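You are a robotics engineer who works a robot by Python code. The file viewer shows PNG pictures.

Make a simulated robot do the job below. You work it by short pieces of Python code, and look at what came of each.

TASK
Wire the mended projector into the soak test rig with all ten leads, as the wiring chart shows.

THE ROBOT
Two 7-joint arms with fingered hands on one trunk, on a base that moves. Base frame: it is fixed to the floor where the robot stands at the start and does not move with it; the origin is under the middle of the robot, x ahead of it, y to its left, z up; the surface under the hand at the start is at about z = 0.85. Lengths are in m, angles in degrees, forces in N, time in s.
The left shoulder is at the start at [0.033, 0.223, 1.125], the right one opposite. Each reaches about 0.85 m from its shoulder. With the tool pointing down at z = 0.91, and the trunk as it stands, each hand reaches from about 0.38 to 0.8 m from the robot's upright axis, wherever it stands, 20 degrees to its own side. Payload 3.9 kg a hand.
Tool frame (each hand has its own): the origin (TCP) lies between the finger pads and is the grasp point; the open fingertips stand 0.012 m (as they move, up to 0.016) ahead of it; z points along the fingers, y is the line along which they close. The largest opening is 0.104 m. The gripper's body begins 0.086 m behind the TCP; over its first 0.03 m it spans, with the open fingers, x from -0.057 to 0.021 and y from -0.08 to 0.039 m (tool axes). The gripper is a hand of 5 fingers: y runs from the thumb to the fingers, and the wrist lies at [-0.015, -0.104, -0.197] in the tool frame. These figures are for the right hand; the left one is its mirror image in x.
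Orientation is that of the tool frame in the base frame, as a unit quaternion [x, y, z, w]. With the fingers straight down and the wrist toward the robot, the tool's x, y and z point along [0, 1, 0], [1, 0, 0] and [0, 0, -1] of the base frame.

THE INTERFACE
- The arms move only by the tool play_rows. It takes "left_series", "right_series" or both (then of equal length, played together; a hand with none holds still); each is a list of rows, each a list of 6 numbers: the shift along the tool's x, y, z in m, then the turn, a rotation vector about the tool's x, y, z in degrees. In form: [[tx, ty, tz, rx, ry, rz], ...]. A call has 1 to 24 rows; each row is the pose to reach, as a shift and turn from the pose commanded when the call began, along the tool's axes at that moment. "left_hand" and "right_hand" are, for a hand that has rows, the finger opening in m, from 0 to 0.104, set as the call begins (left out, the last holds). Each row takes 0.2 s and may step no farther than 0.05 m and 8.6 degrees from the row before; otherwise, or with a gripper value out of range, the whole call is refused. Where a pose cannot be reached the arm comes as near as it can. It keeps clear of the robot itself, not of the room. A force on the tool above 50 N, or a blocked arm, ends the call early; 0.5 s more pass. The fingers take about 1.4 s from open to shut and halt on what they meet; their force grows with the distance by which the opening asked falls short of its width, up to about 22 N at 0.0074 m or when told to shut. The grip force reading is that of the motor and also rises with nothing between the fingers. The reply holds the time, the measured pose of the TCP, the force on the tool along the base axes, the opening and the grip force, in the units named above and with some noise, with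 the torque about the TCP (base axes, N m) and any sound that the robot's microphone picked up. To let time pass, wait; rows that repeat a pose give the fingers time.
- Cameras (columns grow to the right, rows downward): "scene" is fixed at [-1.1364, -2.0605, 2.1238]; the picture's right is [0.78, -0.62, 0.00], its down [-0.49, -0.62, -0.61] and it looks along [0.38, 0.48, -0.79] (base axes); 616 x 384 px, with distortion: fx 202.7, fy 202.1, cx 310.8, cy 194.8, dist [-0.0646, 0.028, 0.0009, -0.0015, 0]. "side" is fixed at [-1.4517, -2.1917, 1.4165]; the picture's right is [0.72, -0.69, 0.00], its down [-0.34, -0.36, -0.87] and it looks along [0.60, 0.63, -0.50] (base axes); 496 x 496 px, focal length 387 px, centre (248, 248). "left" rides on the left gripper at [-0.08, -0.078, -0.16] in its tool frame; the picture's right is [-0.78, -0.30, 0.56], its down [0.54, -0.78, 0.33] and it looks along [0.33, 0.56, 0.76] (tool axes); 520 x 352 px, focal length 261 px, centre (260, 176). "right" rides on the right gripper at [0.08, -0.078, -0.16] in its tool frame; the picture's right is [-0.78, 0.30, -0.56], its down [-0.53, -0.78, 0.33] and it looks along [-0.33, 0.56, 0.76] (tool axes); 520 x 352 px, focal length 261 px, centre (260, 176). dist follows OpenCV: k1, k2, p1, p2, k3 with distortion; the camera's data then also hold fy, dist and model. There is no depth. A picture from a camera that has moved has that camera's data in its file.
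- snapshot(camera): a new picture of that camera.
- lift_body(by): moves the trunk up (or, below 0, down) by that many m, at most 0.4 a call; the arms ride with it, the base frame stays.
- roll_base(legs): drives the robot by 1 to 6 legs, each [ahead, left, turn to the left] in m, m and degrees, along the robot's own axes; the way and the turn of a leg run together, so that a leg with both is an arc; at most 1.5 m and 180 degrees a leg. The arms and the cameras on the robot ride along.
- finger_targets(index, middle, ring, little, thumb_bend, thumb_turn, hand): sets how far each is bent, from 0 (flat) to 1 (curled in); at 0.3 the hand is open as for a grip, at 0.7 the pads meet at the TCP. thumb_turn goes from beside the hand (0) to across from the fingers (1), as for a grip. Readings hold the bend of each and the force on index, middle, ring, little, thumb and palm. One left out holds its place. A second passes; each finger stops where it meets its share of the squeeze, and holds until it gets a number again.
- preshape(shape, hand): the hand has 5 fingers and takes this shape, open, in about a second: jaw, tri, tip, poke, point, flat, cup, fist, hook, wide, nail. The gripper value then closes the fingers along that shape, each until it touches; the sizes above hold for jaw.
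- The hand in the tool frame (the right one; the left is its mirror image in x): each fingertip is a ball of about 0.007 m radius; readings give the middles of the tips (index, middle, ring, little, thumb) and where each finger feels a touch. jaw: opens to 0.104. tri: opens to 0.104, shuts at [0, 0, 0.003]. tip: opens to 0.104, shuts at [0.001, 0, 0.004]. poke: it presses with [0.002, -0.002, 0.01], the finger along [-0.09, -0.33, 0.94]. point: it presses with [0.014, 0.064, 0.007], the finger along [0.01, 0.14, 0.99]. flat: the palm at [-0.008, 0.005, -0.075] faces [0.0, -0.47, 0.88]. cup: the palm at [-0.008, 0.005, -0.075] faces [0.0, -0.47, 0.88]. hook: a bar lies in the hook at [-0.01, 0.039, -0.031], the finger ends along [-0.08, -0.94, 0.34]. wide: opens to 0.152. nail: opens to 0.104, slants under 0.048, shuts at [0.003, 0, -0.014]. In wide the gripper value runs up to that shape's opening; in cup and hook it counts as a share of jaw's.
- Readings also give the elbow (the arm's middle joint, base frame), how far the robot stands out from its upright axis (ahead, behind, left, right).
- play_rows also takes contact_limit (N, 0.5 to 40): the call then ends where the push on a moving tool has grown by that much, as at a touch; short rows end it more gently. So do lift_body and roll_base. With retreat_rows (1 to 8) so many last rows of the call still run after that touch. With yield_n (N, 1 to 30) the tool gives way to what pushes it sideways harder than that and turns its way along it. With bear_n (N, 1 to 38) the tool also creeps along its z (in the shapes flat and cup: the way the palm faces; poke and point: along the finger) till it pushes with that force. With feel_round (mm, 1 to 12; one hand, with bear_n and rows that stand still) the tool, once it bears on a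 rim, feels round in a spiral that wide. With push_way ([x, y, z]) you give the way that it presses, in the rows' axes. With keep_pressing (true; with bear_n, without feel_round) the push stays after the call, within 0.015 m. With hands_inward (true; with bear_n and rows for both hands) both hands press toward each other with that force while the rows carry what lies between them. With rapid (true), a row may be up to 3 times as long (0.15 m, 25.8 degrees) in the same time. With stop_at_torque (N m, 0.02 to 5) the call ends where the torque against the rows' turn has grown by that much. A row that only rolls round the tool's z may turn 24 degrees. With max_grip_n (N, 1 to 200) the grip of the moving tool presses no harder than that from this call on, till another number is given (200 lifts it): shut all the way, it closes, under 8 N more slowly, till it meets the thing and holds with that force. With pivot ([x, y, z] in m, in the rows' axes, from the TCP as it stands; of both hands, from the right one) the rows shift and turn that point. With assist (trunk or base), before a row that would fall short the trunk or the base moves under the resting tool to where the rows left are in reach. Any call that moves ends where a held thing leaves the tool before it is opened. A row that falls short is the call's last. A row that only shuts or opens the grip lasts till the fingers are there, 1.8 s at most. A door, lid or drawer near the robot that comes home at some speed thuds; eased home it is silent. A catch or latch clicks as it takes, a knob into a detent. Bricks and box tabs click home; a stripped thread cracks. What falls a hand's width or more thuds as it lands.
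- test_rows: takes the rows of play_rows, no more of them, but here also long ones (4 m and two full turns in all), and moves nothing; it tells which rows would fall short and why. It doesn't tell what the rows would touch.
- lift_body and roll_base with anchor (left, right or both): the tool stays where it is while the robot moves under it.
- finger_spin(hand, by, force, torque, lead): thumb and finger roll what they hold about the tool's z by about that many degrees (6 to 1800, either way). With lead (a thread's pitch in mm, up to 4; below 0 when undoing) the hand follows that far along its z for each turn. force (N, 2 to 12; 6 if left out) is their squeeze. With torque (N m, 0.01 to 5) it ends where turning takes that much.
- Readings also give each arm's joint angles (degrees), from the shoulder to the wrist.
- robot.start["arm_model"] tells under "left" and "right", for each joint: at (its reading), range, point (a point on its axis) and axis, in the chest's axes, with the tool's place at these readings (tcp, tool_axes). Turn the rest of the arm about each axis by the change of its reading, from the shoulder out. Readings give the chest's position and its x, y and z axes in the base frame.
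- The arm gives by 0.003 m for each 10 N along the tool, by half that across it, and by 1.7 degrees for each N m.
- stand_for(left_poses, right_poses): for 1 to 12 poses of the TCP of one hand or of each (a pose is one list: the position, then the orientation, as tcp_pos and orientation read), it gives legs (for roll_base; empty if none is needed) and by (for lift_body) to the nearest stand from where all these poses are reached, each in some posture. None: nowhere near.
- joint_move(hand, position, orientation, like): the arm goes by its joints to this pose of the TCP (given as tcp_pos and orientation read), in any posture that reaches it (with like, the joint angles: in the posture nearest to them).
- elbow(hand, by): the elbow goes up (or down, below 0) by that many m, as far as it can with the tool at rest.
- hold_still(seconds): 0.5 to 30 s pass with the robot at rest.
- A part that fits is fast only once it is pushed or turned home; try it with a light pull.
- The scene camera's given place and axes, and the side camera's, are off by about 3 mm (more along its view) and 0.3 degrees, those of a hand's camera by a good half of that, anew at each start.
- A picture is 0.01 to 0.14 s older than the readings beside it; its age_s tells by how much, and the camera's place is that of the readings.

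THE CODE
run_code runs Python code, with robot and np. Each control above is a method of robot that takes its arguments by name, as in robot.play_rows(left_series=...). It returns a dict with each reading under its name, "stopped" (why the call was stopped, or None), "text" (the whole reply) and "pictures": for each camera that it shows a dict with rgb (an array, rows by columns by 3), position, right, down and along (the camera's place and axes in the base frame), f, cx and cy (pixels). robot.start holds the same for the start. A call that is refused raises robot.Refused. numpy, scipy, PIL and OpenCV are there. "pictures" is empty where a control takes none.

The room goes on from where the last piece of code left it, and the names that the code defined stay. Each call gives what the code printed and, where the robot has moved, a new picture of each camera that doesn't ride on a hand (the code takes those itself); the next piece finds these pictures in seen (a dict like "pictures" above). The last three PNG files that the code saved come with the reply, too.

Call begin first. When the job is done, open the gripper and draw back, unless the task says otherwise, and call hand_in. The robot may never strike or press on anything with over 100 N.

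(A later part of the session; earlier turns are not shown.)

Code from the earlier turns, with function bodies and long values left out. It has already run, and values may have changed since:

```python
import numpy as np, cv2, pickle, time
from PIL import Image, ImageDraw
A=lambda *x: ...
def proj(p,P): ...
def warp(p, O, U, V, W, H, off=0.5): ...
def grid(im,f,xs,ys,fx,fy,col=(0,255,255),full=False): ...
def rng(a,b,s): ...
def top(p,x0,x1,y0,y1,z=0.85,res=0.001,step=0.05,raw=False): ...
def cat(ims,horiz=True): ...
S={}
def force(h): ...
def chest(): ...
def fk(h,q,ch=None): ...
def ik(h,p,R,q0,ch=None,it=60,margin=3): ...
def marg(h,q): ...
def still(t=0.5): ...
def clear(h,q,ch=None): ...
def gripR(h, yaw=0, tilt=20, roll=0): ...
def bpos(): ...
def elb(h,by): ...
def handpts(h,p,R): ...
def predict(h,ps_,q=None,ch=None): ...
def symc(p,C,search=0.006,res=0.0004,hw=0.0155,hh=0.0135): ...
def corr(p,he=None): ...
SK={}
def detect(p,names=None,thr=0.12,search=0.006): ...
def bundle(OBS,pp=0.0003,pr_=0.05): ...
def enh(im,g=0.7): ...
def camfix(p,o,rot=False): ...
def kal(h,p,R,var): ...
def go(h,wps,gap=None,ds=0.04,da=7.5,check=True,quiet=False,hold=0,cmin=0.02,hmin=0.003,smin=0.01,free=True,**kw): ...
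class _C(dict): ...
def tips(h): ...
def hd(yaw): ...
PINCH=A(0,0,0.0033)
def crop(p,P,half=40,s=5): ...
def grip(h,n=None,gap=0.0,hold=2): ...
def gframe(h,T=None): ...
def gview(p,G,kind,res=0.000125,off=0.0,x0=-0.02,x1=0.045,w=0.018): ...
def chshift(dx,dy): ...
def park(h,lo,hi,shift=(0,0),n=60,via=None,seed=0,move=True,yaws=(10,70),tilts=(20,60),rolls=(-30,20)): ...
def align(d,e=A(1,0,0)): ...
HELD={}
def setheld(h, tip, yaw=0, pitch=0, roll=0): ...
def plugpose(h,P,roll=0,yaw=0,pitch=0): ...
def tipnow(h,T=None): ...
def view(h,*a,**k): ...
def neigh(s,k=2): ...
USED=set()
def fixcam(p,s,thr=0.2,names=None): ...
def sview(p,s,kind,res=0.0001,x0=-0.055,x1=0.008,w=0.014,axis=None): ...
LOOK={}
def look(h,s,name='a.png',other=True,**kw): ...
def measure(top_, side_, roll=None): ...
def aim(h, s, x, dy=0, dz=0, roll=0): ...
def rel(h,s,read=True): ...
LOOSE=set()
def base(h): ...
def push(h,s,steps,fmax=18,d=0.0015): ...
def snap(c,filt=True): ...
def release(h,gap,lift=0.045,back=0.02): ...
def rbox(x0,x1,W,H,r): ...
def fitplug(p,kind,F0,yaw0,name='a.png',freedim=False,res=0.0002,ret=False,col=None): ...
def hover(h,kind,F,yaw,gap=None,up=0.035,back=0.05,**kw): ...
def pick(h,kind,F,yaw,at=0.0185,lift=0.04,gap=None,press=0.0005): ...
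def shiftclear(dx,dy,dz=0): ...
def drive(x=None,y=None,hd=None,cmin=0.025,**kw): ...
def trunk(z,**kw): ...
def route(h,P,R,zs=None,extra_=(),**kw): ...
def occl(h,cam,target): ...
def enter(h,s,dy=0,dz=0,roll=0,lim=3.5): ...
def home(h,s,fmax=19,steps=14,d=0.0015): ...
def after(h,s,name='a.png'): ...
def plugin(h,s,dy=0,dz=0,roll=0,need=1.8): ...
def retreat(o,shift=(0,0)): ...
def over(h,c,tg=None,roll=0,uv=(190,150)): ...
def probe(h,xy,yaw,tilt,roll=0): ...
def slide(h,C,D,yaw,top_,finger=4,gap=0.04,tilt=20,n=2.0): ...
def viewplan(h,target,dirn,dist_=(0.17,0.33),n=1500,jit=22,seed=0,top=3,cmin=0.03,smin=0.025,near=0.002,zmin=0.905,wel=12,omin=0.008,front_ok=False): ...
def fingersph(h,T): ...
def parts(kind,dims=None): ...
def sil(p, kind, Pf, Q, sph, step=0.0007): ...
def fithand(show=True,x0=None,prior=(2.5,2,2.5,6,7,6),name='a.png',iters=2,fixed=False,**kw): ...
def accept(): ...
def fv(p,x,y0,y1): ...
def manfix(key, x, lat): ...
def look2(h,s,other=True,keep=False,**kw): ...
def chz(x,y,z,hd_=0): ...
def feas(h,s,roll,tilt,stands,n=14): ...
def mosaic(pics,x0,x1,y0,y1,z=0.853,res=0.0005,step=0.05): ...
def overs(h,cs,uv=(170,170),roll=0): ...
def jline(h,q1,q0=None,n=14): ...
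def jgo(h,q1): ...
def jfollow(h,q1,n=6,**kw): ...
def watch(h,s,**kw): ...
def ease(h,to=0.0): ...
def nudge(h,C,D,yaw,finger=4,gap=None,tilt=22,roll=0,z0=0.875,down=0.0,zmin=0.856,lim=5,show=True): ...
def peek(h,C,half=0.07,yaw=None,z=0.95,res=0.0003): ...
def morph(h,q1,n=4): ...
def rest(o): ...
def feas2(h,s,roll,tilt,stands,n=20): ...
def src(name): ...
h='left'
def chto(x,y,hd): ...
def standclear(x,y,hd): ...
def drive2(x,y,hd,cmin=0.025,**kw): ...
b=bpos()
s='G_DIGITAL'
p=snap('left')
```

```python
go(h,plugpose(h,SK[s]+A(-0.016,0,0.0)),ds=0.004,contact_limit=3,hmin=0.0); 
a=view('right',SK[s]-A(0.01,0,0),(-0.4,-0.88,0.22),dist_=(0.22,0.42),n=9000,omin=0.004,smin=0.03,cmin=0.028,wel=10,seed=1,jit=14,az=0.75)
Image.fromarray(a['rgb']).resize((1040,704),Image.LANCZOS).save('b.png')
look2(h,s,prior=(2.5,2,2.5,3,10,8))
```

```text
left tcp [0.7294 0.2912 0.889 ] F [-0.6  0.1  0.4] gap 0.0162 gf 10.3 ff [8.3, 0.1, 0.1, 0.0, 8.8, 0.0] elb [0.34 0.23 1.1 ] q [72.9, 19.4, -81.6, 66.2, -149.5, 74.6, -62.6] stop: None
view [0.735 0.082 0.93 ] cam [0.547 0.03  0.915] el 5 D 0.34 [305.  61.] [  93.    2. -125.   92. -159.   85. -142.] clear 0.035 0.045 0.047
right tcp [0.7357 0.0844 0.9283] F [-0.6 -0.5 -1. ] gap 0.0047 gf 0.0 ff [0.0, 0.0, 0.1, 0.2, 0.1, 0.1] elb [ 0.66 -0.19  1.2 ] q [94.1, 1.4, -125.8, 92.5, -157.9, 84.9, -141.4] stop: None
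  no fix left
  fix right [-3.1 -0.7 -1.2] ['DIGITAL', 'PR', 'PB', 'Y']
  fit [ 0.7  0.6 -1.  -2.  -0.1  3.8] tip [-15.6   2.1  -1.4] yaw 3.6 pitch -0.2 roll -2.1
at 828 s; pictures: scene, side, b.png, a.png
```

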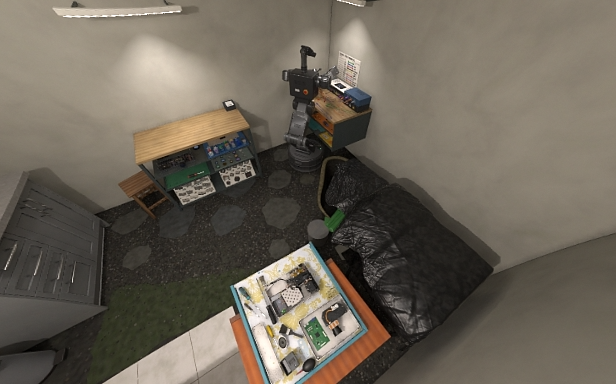

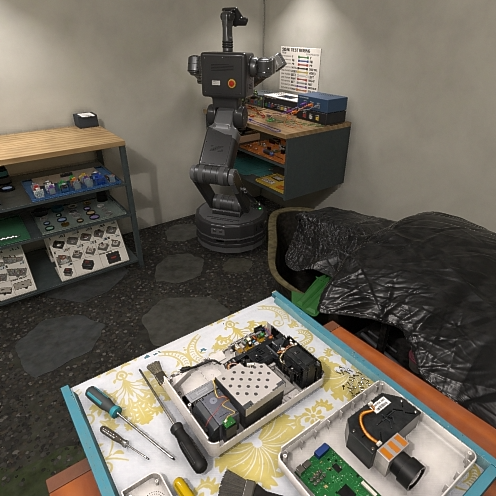

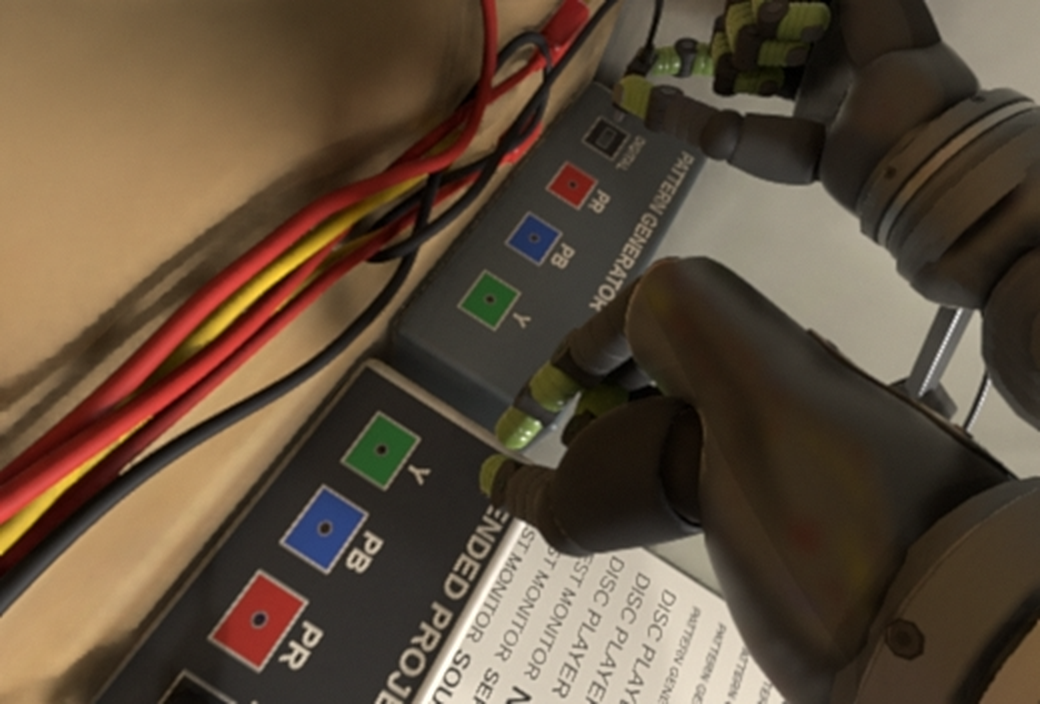

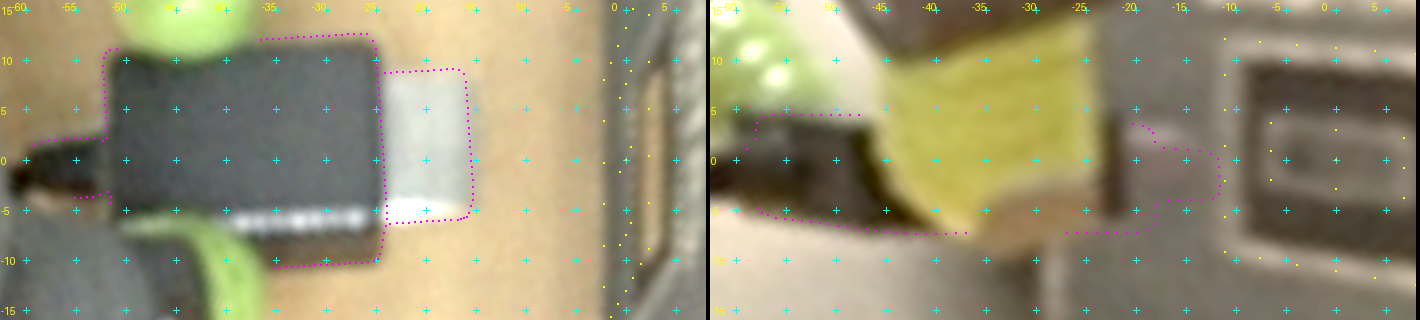

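```python
b=LOOK['b']; Image.fromarray(b['rgb']).resize((1040,704),Image.LANCZOS).save('b.png')
print(b['position'])
```

```text
# 33
        if r and r[1]<thr and np.linalg.norm(r[2]-proj(p,SK[n])[0])<0.0028*p['f']/proj(p,SK[n])[1]: o[n]=r
    if not o: print('  no fix',p['cam']); return p
# 19
# None
None
[0.7378 0.2135 1.0669]
at 828 s; pictures: b.png
```

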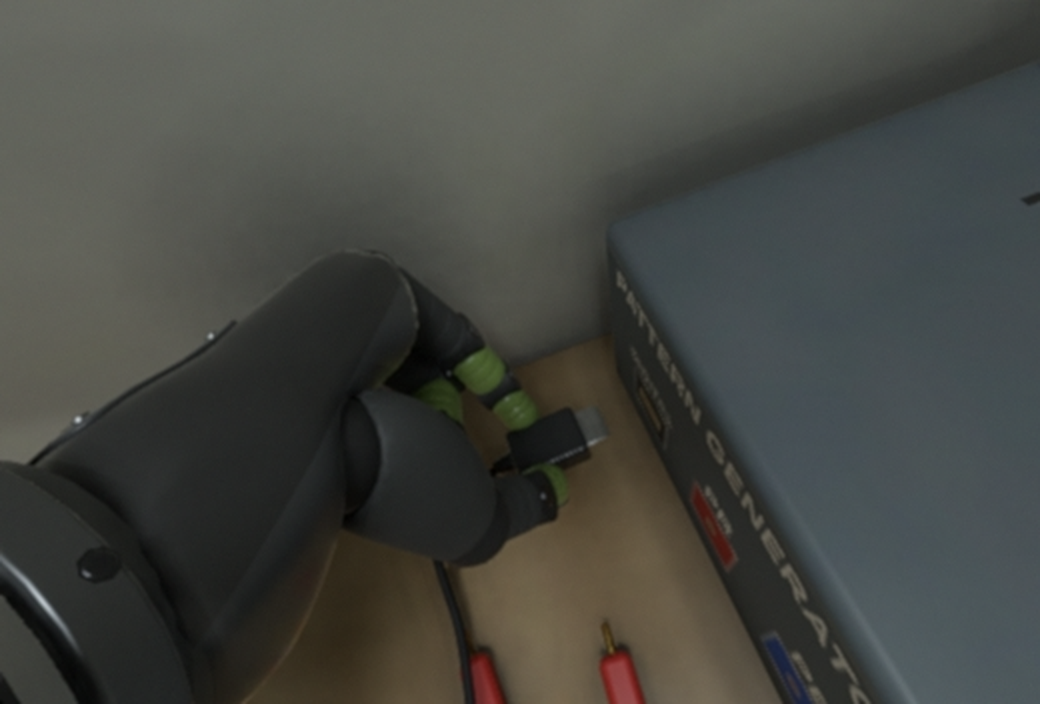

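```python
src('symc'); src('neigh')
a=snap('right'); b=snap('left')
for n in ['G_DIGITAL','G_PR','G_PB','G_Y','P_Y','P_PB','P_PR']:
    for p in (a,b):
        for dx in (0,0.003):
            try:
                r=symc(p,SK[n]+A(dx,0,0),0.004)
                if r: print(n,p['cam'],dx,r[0],round(r[1],2),r[2]-proj(p,SK[n])[0])
            except Exception as e: print(n,p['cam'],e)
im=warp(b,SK[s]+A(-0.03,0.03,0),A(0.0001,0,0),A(0,-0.0001,0),450,1000)
grid(np.asarray(enh(im,0.7)),'%d',rng(-30,15,5),rng(-70,30,5),lambda a:(a+30)*10,lambda b:(30-b)*10).save('a.png')
```

```text
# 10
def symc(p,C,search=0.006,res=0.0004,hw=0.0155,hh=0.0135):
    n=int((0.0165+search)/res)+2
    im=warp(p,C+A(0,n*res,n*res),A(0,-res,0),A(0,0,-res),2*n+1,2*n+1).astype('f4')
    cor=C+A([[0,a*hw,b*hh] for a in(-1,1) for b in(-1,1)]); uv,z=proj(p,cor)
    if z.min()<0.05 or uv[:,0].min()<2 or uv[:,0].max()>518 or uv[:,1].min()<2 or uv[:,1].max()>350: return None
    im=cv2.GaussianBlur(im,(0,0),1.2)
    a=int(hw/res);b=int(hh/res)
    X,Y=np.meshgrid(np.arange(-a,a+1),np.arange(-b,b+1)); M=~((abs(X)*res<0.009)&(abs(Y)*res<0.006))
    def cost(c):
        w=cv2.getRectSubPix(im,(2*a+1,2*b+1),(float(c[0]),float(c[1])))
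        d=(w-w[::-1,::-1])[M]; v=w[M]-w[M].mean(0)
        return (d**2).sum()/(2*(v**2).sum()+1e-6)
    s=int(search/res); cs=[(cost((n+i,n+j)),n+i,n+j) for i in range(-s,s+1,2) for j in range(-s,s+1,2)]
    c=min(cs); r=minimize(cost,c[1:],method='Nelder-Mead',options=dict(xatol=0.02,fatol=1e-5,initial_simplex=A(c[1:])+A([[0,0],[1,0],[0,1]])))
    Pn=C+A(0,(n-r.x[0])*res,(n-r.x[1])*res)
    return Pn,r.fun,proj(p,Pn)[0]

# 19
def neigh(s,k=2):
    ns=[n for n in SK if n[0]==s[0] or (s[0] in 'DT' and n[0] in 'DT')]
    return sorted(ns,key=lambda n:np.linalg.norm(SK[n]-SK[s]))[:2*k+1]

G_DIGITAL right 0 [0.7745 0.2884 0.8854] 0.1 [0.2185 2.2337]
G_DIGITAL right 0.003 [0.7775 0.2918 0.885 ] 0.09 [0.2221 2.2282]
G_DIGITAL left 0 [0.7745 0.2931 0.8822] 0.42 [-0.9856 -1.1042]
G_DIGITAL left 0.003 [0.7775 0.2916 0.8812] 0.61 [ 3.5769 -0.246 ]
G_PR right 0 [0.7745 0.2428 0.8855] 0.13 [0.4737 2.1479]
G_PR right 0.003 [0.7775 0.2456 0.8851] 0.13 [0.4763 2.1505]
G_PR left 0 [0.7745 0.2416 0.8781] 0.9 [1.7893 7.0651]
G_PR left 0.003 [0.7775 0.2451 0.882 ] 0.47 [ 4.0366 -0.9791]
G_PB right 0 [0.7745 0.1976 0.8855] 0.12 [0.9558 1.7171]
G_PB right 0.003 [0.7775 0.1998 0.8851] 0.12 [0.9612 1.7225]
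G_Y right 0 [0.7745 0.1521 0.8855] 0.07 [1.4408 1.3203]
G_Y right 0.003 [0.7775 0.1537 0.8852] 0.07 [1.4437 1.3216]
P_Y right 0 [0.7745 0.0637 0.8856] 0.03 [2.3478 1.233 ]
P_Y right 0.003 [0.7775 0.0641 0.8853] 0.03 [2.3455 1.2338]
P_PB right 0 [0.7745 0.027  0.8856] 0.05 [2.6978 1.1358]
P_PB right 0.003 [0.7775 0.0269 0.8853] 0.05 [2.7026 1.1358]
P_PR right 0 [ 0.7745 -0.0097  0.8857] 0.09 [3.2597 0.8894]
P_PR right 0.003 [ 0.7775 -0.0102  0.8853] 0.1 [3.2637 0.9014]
at 828 s; pictures: a.png
```

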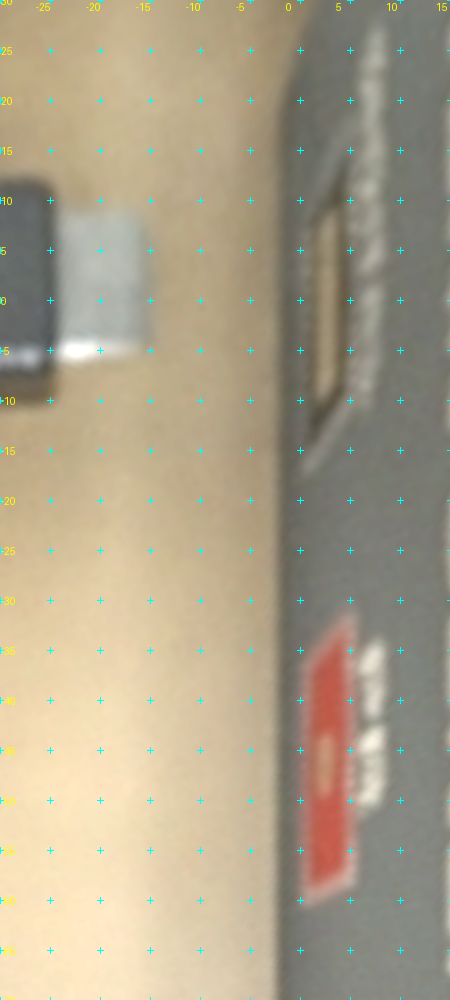

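```python
manfix('b',2.6,-0.1); fithand(prior=(3.5,2,2.5,3,8,8),name='b.png'); accept()
go(h,aim(h,s,-7),ds=0.003,contact_limit=3,hmin=-0.001); look2(h,s,keep=True,prior=(2,1.5,2,3,6,5))
```

```text
fit [ 0.7  0.1 -0.3 -1.8  0.4  3.7] tip [-18.1   2.   -0.9] yaw 3.6 pitch 0.3 roll -1.8
  in grip [29.4  1.5 -6.6] off [-2.7  0.3 -0.6]
left tcp [0.7417 0.2902 0.8907] F [-0.4  0.1 -0.9] gap 0.0165 gf 10.1 ff [8.4, 0.0, 0.0, 0.0, 8.8, 0.1] elb [0.34 0.22 1.1 ] q [73.7, 18.2, -82.5, 64.4, -150.1, 72.2, -65.3] stop: None
  no fix left
  fit [ 0.4  0.1  0.2 -0.2 -2.   2.7] tip [-6.4  0.8 -0.5] yaw 2.7 pitch -1.9 roll -0.3
at 830 s; pictures: scene, side, b.png, a.png
```

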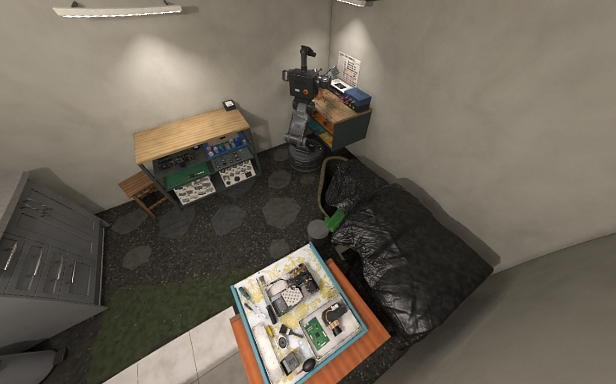

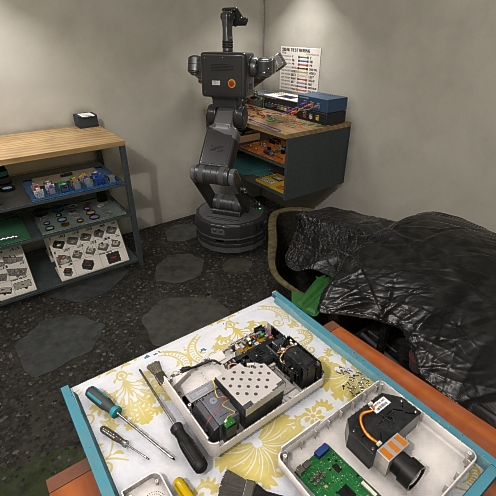

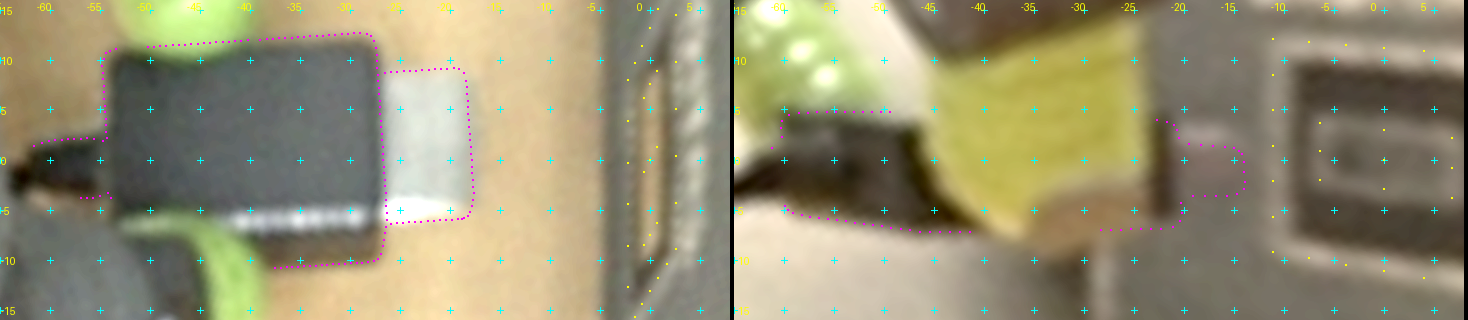

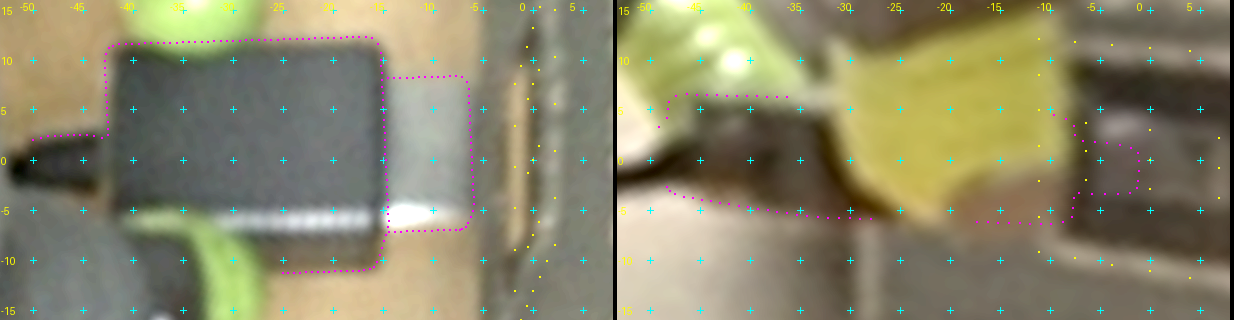

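```python
manfix('b',-1.3,0.6); fithand(prior=(2,1.5,1.5,3,4,4),name='b.png'); accept()
ok=plugin(h,s,0,-0.3,0,need=1.5)
```

```text
fit [ 0.4  0.2  0.  -0.5 -2.   2.6] tip [-5.1  0.3 -0.7] yaw 2.7 pitch -1.9 roll -0.5
  in grip [29.6  2.7 -7.3] off [-1.4 -0.3 -0.7]
  >> stopped in row 9 (left hand): the force on the tool changed by as much as was asked; the commanded pose now lies on the row's line, as far along as the tool got
left tcp [0.7513 0.2916 0.8897] F [0.5 0.4 0.4] gap 0.0144 gf 19.0 ff [19.8, 0.0, 0.0, 0.0, 20.0, 0.1] elb [0.34 0.22 1.1 ] q [73.5, 18.5, -82.9, 64.1, -151.1, 68.4, -66.0] stop: stopped in row 9 (left hand): the force on the tool changed by as much as was asked; the commanded pose now lies on the row's line, as far along as the tool got
entered [ 2.7  0.1 -0.3] [-1.4  0.1  0. ]
0 read [ 5.2 -0.1 -1. ] F [-0.4  0.5  0.3] gf 9.9
1 read [ 5.3 -1.4 -1.4] F [-1.9 -0.8 -0.4] gf 9.6
2 read [ 7.4 -0.4 -0.2] F [-2.6  0.4  1. ] gf 21.9
3 read [ 7.7  0.4 -0. ] F [-4.4  0.   0.1] gf 22.5
4 read [9.8 0.9 0.1] F [-2.8  0.   0.1] gf 22.0
5 read [11.3  1.  -0.7] F [-3.6  1.   0.4] gf 21.6
6 read [12.2 -0.2 -1.2] F [-3.9 -0.1  0. ] gf 22.1
7 read [14.1  1.4  0.2] F [-4.4 -1.   0.4] gf 21.6
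8 read [14.   0.1  0.5] F [-4.  -0.3  1.1] gf 22.3
9 read [16.9 -0.3 -0.3] F [-4.   0.6  1.8] gf 22.2
10 read [17.4 -0.1 -0.1] F [-3.5 -0.5  0.7] gf 22.2
11 read [18.2  0.4 -0.4] F [-5.4 -0.4 -0.1] gf 22.1
12 read [19.5  0.5 -0.4] F [-4.8 -0.9  1.5] gf 21.8
  >> stopped in row 3 (left hand): the held thing left the tool; the commanded pose is now the measured one
left tcp [0.7691 0.2919 0.893 ] F [-4.2 -2.4  2.5] gap 0.0008 gf 0.0 ff [6.4, 0.1, 0.0, 0.0, 0.0, 0.1] elb [0.36 0.21 1.1 ] q [74.8, 14.7, -84.4, 57.1, -149.1, 65.2, -66.9] stop: stopped in row 3 (left hand): the held thing left the tool; the commanded pose is now the measured one
13 read [23.2 -0.1  2.4] F [-4.2 -2.4  2.5] gf 0.0
NO SNAP
  no fix left
  fix right [-1.4  0.1 -1.8] ['PR', 'PB', 'Y']
  predicted tip [24.9 -1.1  3.4] dir [1.    0.    0.006]
at 845 s; pictures: scene, side, b.png, a.png
```

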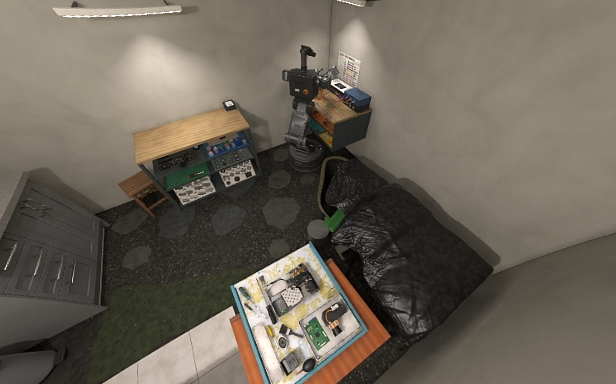

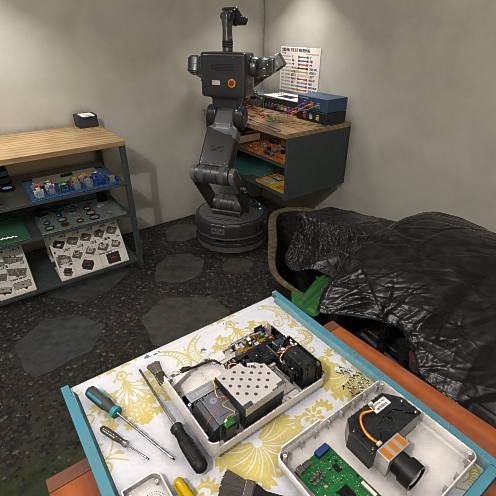

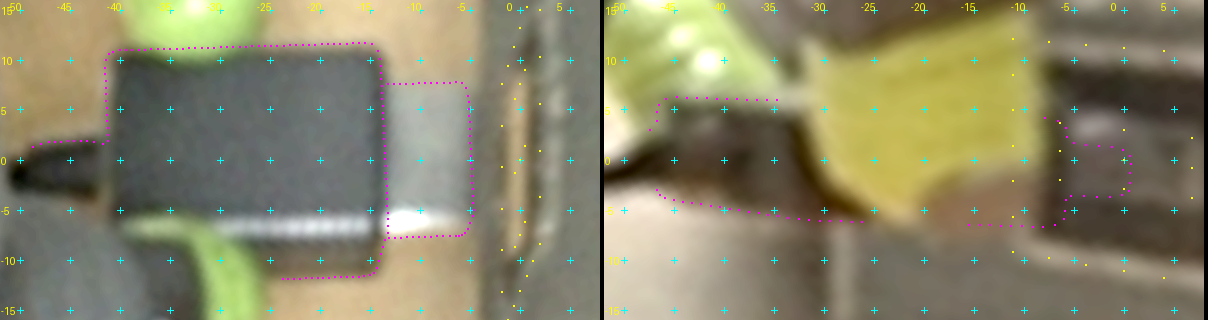

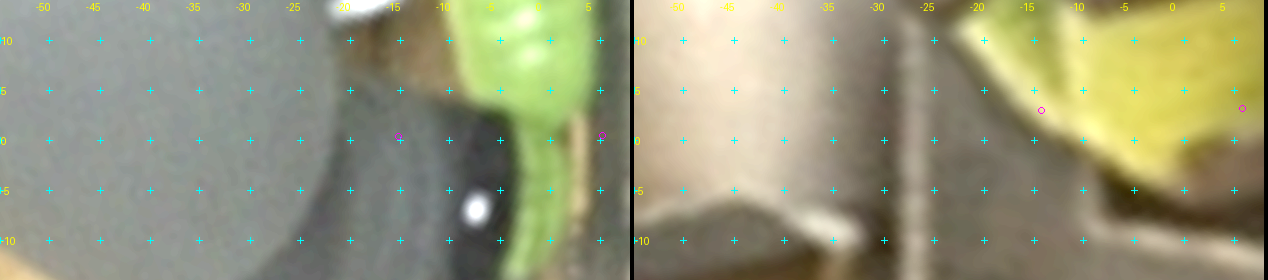

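```python
USED.discard(s); LOOSE.discard(h); HELD.pop(h,None)
P,R=base(h); go(h,[(P+A(-0.012,-0.002,0.002),R),(P+A(-0.04,-0.012,0.035),R)],ds=0.005,check=False,contact_limit=6); still()
a=snap('right'); b=snap('left')
Image.fromarray(b['rgb']).resize((1040,704),Image.LANCZOS).save('a.png'); Image.fromarray(a['rgb']).resize((1040,704),Image.LANCZOS).save('b.png')
```

```text
left tcp [0.728  0.2798 0.9267] F [-0.1  0.3  0. ] gap 0.0002 gf 21.7 ff [0.1, 0.0, 0.0, 0.0, 0.0, 0.0] elb [0.32 0.24 1.12] q [76.5, 23.5, -84.0, 75.1, -148.4, 74.3, -63.4] stop: None
at 849 s; pictures: scene, side, a.png, b.png
```

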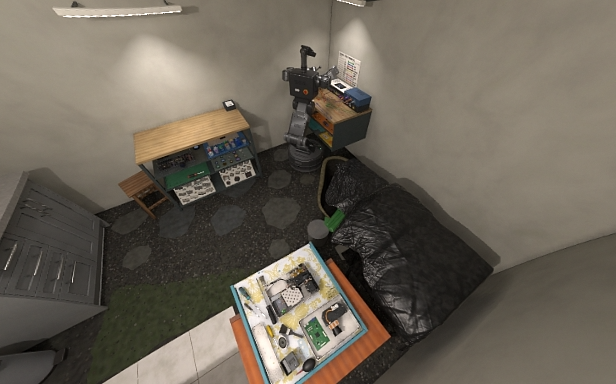

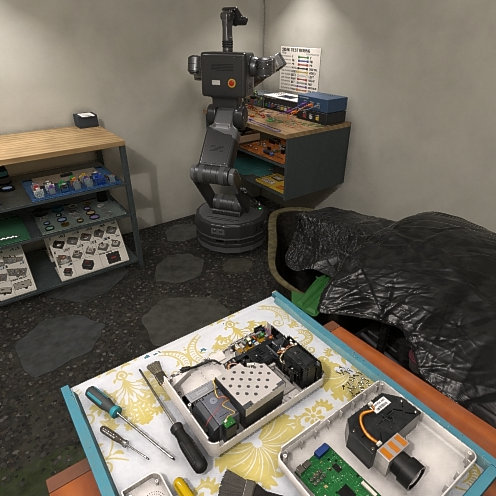

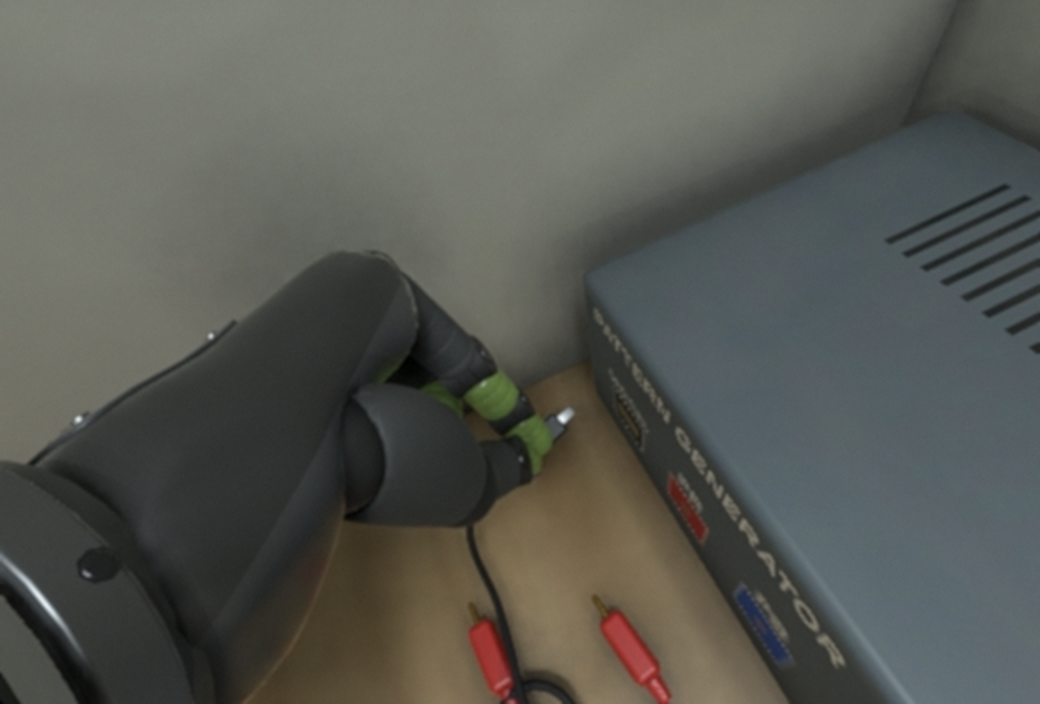

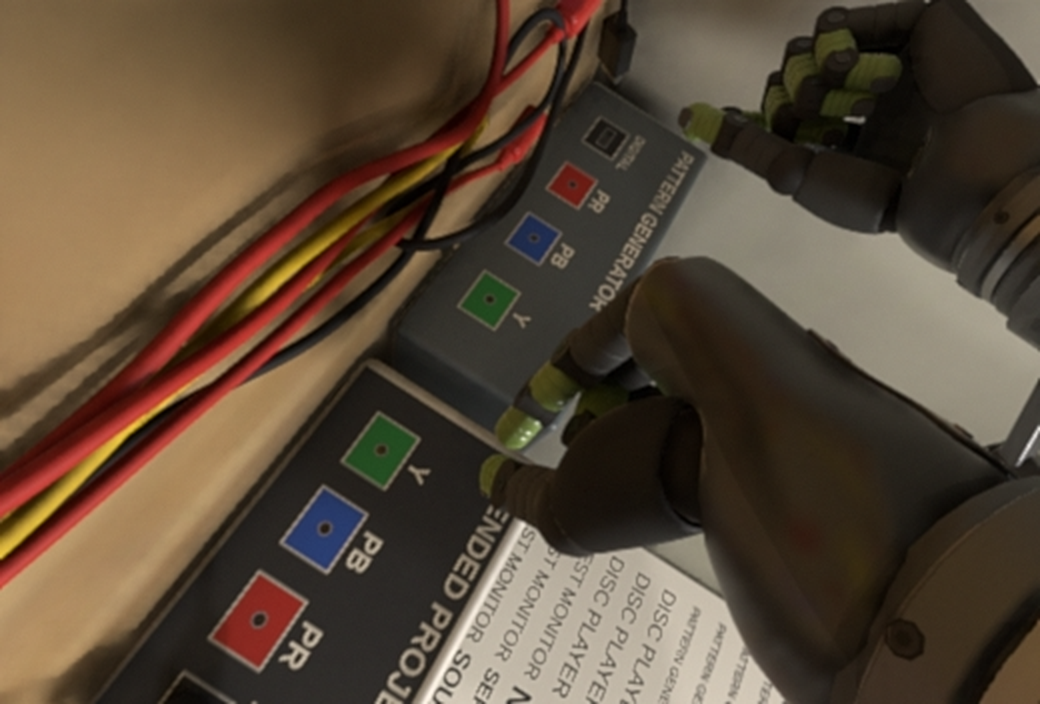

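```python
P,R=base(h); go(h,(A(0.70,0.268,0.905),R),ds=0.01,gap=0.012,contact_limit=4); still()
a=snap('right'); b=snap('left')
Image.fromarray(b['rgb']).resize((1040,704),Image.LANCZOS).save('a.png')
cat([enh(top(b,0.68,0.78,0.25,0.36,z=0.865,res=0.0002,step=0.01),0.7),crop(a,A(0.735,0.31,0.86),30,9)]).save('b.png')
```

```text
left tcp [0.7007 0.2674 0.9044] F [ 0.6  1.3 -0.4] gap 0.0111 gf 0.1 ff [0.0, 0.1, 0.0, 0.1, 0.0, 0.0] elb [0.3  0.25 1.11] q [73.8, 27.2, -85.3, 82.7, -151.2, 76.0, -59.0] stop: None
at 852 s; pictures: scene, side, a.png, b.png
```

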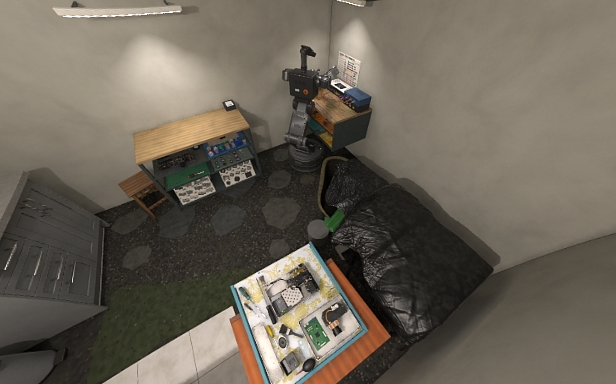

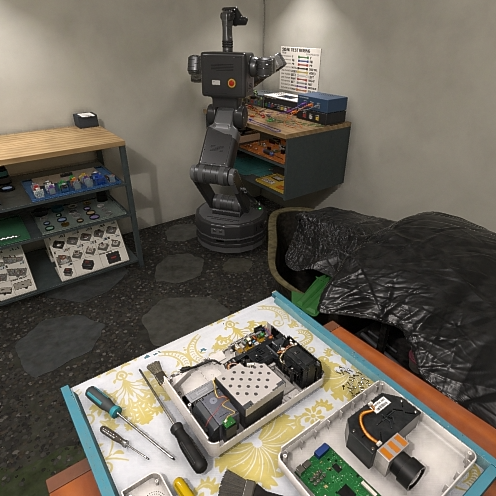

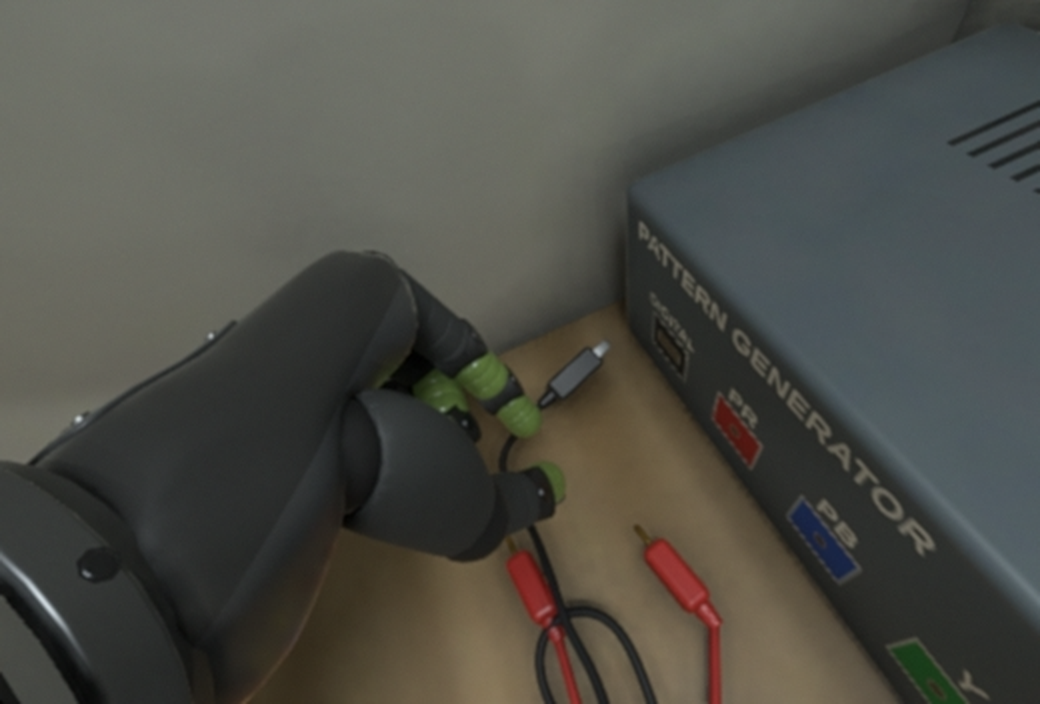

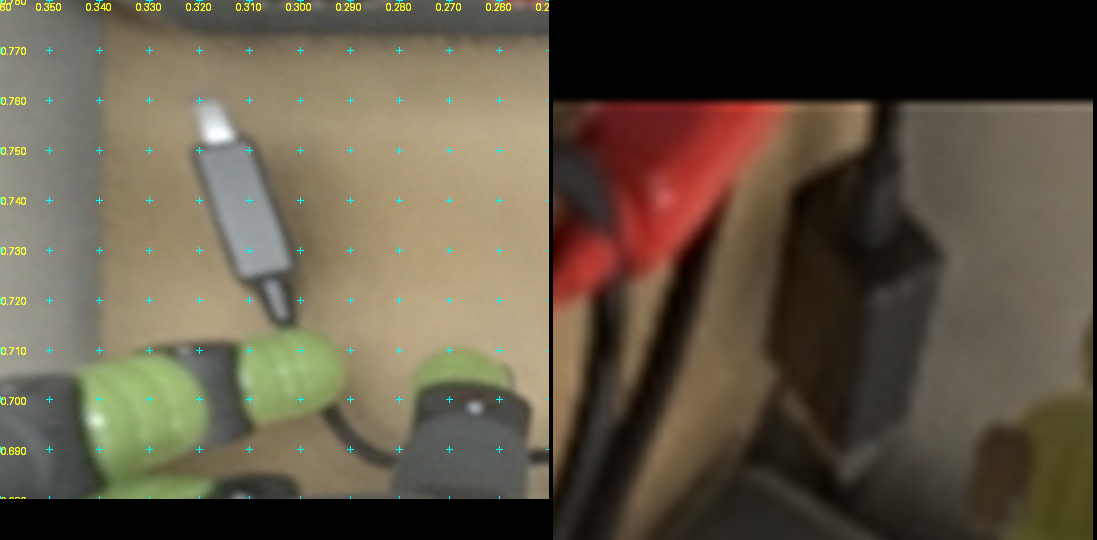

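```python
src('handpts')
print(S['left_fingertips'])
q0=A(S['left_joint angles'])
for yw in (0,10,18):
  for ro in (0,-10,-18):
    R=gripR(h,yw,24,ro); P=A(0.7125,0.3045,0.860)-R@PINCH
    q,e=ik(h,P,R,q0); hp,r=handpts(h,P,R)
    print(yw,ro,'wall hand %.4f'%(0.35-(hp[:,1]+r).max()),'arm %.3f'%clear(h,q),'marg %.0f'%marg(h,q),round(e,4),q.round(0))
```

```text
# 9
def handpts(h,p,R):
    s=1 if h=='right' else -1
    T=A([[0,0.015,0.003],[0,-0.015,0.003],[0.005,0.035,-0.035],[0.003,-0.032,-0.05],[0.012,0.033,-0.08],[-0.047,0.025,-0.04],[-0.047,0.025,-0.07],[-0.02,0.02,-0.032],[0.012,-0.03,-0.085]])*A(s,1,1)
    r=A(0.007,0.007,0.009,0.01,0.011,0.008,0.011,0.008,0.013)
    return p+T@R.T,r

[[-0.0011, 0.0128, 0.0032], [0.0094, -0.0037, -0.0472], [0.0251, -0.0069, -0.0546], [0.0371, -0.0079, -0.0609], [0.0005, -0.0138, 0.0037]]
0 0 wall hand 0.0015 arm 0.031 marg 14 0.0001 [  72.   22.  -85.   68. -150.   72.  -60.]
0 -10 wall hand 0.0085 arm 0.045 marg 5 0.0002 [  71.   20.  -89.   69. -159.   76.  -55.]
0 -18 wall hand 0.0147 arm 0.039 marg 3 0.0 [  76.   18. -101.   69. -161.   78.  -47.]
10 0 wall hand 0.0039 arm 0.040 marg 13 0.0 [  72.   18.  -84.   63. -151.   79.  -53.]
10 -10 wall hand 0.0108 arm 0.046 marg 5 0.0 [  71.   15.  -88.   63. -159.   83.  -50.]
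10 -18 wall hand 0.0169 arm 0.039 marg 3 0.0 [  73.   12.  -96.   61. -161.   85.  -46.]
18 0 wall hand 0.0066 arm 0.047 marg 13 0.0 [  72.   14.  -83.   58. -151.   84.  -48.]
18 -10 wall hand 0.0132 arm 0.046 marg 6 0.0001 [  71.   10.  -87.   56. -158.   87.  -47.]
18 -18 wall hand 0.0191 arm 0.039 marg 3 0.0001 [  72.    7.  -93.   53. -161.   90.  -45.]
at 852 s; pictures: none, as the robot has not moved
```

```python
R=gripR(h,15,24,-8); G=A(0.714,0.304,0.860)-R@PINCH
go(h,[(G+A(-0.003,-0.008,0.03),R),(G+A(0,0,0.008),R)],ds=0.005,gap=0.014,contact_limit=3); still()
a=snap('right'); b=snap('left')
cat([enh(top(b,0.68,0.78,0.26,0.36,z=0.861,res=0.0002,step=0.01),0.7),crop(a,A(0.72,0.305,0.865),36,7)]).save('b.png'); print(G)
```

```text
NOT MOVED: clearance arm 0.033 hand 0.011 self -0.002 [  72.   13.  -87.   60. -156.   86.  -48.]
Traceback (most recent call last):
  File "code140", line 2, in <module>
    go(h,[(G+A(-0.003,-0.008,0.03),R),(G+A(0,0,0.008),R)],ds=0.005,gap=0.014,contact_limit=3); still()
    ~~^^^^^^^^^^^^^^^^^^^^^^^^^^^^^^^^^^^^^^^^^^^^^^^^^^^^^^^^^^^^^^^^^^^^^^^^^^^^^^^^^^^^^^^
RuntimeError: clearance
at 852 s; pictures: none, as the robot has not moved
```

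```python
P_,R_=base('right'); go('right',(P_+A(0.0,-0.06,0.015),R_),ds=0.015)
go(h,[(G+A(-0.003,-0.008,0.03),R),(G+A(0,0,0.008),R)],ds=0.005,gap=0.014,contact_limit=3); still()
a=snap('right'); b=snap('left')
cat([enh(top(b,0.68,0.78,0.26,0.36,z=0.861,res=0.0002,step=0.01),0.7),crop(a,A(0.72,0.305,0.865),36,7)]).save('b.png'); print(G)
```

```text
right tcp [0.7334 0.0234 0.9449] F [ 0.5 -0.7 -0.7] gap 0.0047 gf 0.1 ff [0.1, 0.1, 0.0, 0.0, 0.0, 0.0] elb [ 0.68 -0.23  1.22] q [98.1, 9.0, -128.3, 107.3, -160.1, 89.9, -137.4] stop: None
left tcp [0.7146 0.3031 0.8698] F [-0.4 -0.   0. ] gap 0.0123 gf 0.1 ff [0.1, 0.0, 0.1, 0.0, 0.0, 0.0] elb [0.37 0.21 1.12] q [78.2, 12.7, -98.3, 59.8, -146.6, 83.1, -43.5] stop: None
[0.7128 0.3032 0.863 ]
at 857 s; pictures: scene, side, b.png
```

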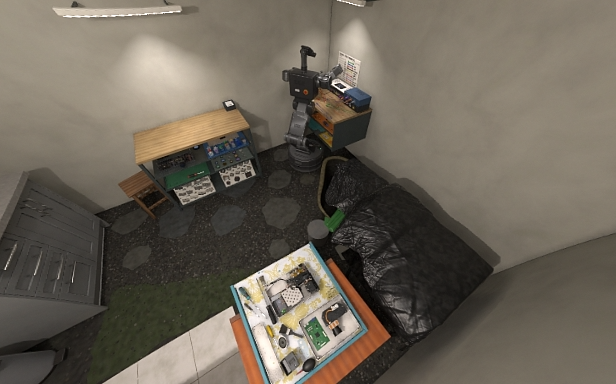

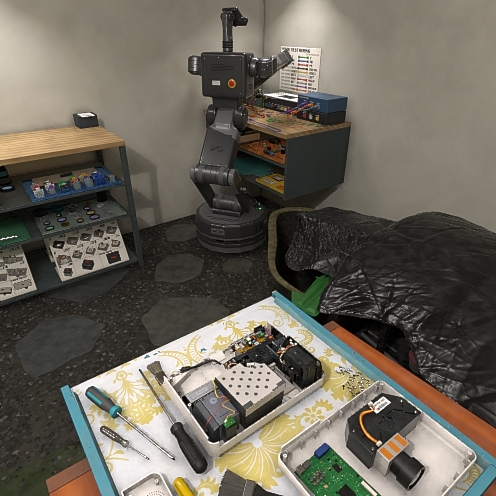

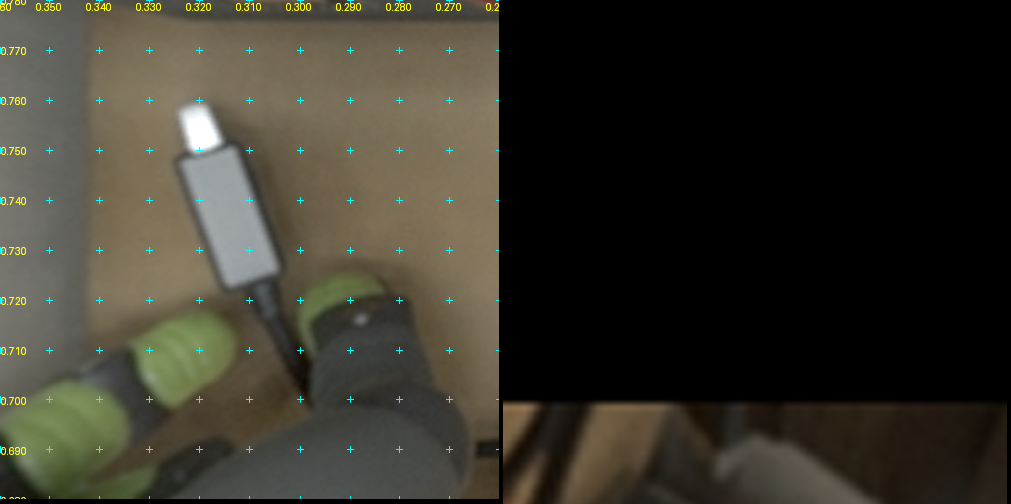

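```python
go(h,(G+A(-0.001,0,-0.0008),R),ds=0.002,contact_limit=2.5,check=False); grip(h,5); grip(h,8); c1=snap(h)
P=base(h)[0]
go(h,[(P+A(-0.004,-0.002,0.003),R),(P+A(-0.02,-0.015,0.003),R)],ds=0.004,contact_limit=3); still(); c2=snap(h)
cat([crop(c,c['T'][0]+A(0.008,0,0),50,4) for c in (c1,c2)]).save('a.png')
```

```text
>> stopped in row 5 (left hand): the force on the tool changed by as much as was asked; the commanded pose now lies on the row's line, as far along as the tool got
left tcp [0.7125 0.3024 0.8645] F [-0.4  0.   1.5] gap 0.0127 gf 0.0 ff [0.1, 0.0, 0.1, 0.0, 0.9, 0.2] elb [0.37 0.2  1.12] q [77.8, 12.7, -98.5, 59.8, -146.8, 82.8, -43.1] stop: stopped in row 5 (left hand): the force on the tool changed by as much as was asked; the commanded pose now lies on the row's line, as far along as the tool got
left tcp [0.7115 0.3038 0.8655] F [ 0.2 -0.9  0.7] gap 0.0001 gf 2.7 ff [0.1, 0.1, 0.0, 0.0, 0.8, 0.0] elb [0.37 0.2  1.12] q [77.7, 12.9, -98.5, 59.8, -146.9, 82.6, -43.1] stop: None
left tcp [0.7111 0.3042 0.8654] F [ 0.7 -0.2  0.4] gap 0.0001 gf 4.0 ff [0.1, 0.0, 0.0, 0.0, 1.0, 0.0] elb [0.37 0.21 1.11] q [77.7, 12.9, -98.5, 59.9, -146.9, 82.7, -43.1] stop: None
left tcp [0.6914 0.2886 0.8692] F [ 0.2 -0.1  0.7] gap 0.0001 gf 6.6 ff [0.0, 0.0, 0.0, 0.0, 0.0, 0.0] elb [0.35 0.22 1.12] q [77.9, 16.6, -99.0, 69.5, -147.8, 87.1, -38.9] stop: None
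at 865 s; pictures: scene, side, a.png
```

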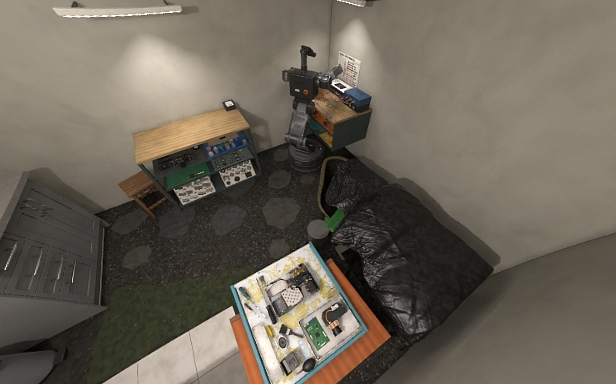

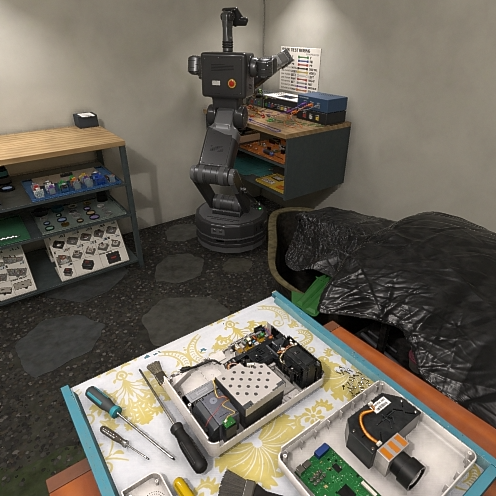

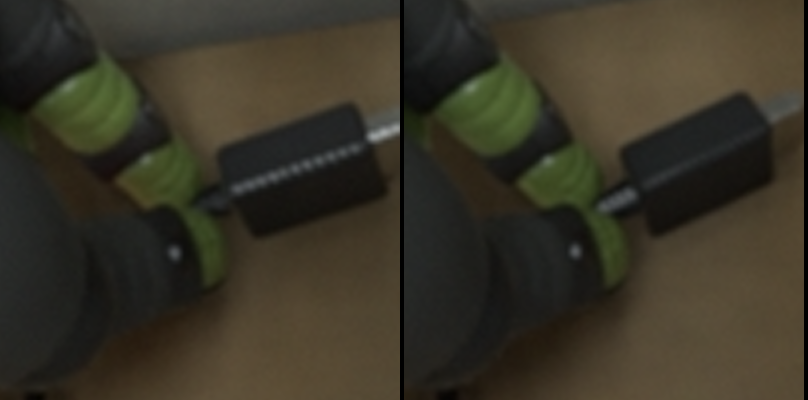

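```python
b=bpos(); drive2(b[0]-0.07,b[1]-0.025,b[2],contact_limit=4); c1=snap(h)
P,R=base(h); go(h,(P-A(0,0,0.003),R),ds=0.001,contact_limit=2,check=False)
grip(h,None,gap=0.014); P=base(h)[0]; go(h,(P+A(-0.008,-0.002,0.03),R),ds=0.008); still(); c2=snap(h)
cat([crop(c,c['T'][0]+A(0.008,0,0),60,4) for c in (c1,c2)]).save('a.png')
enh(top(c2,0.57,0.72,0.17,0.35,z=0.858,res=0.0002,step=0.01),0.7).save('b.png')
```

```text
left clear 0.006 tcp [0.62  0.265 0.868] elb [0.28 0.2  1.11]
   right clear 0.050 tcp [ 0.661 -0.     0.945] elb [ 0.61 -0.25  1.22]
Traceback (most recent call last):
  File "code143", line 1, in <module>
    b=bpos(); drive2(b[0]-0.07,b[1]-0.025,b[2],contact_limit=4); c1=snap(h)
              ~~~~~~^^^^^^^^^^^^^^^^^^^^^^^^^^^^^^^^^^^^^^^^^^^
RuntimeError: stand clearance
at 865 s; pictures: none, as the robot has not moved
```

```python
P,R=base(h); go(h,(P+A(0,0,0.002),R),check=False,quiet=True)
b=bpos(); drive(b[0]-0.07,b[1]-0.025,None,cmin=0,contact_limit=4); c1=snap(h)
P,R=base(h); go(h,(P-A(0,0,0.004),R),ds=0.001,contact_limit=2,check=False)
grip(h,None,gap=0.014); P=base(h)[0]; go(h,(P+A(-0.008,-0.002,0.03),R),ds=0.008); still(); c2=snap(h)
cat([crop(c,c['T'][0]+A(0.008,0,0),60,4) for c in (c1,c2)]).save('a.png')
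enh(top(c2,0.57,0.72,0.17,0.35,z=0.858,res=0.0002,step=0.01),0.7).save('b.png')
```

```text
base [ 0.1834 -0.2376 34.55  ] None [0.66, 0.362, 0.371, 0.327]
left tcp [0.6212 0.2612 0.8661] F [0.3 1.1 0.7] gap 0.0001 gf 8.1 ff [0.0, 0.1, 0.1, 0.0, 0.1, 0.1] elb [0.29 0.2  1.12] q [77.8, 16.4, -99.1, 69.3, -147.8, 87.0, -38.8] stop: None
left tcp [0.6213 0.261  0.866 ] F [-0.1 -0.7  0.6] gap 0.0139 gf 0.2 ff [0.1, 0.0, 0.0, 0.0, 0.0, 0.0] elb [0.29 0.2  1.12] q [77.8, 16.4, -99.1, 69.3, -147.8, 87.0, -38.8] stop: None
left tcp [0.6146 0.2606 0.895 ] F [-0.8  0.5  0.2] gap 0.0138 gf 0.2 ff [0.0, 0.0, 0.0, 0.1, 0.0, 0.1] elb [0.28 0.2  1.13] q [80.4, 18.8, -98.2, 74.6, -146.3, 90.4, -39.3] stop: None
at 873 s; pictures: scene, side, a.png, b.png
```

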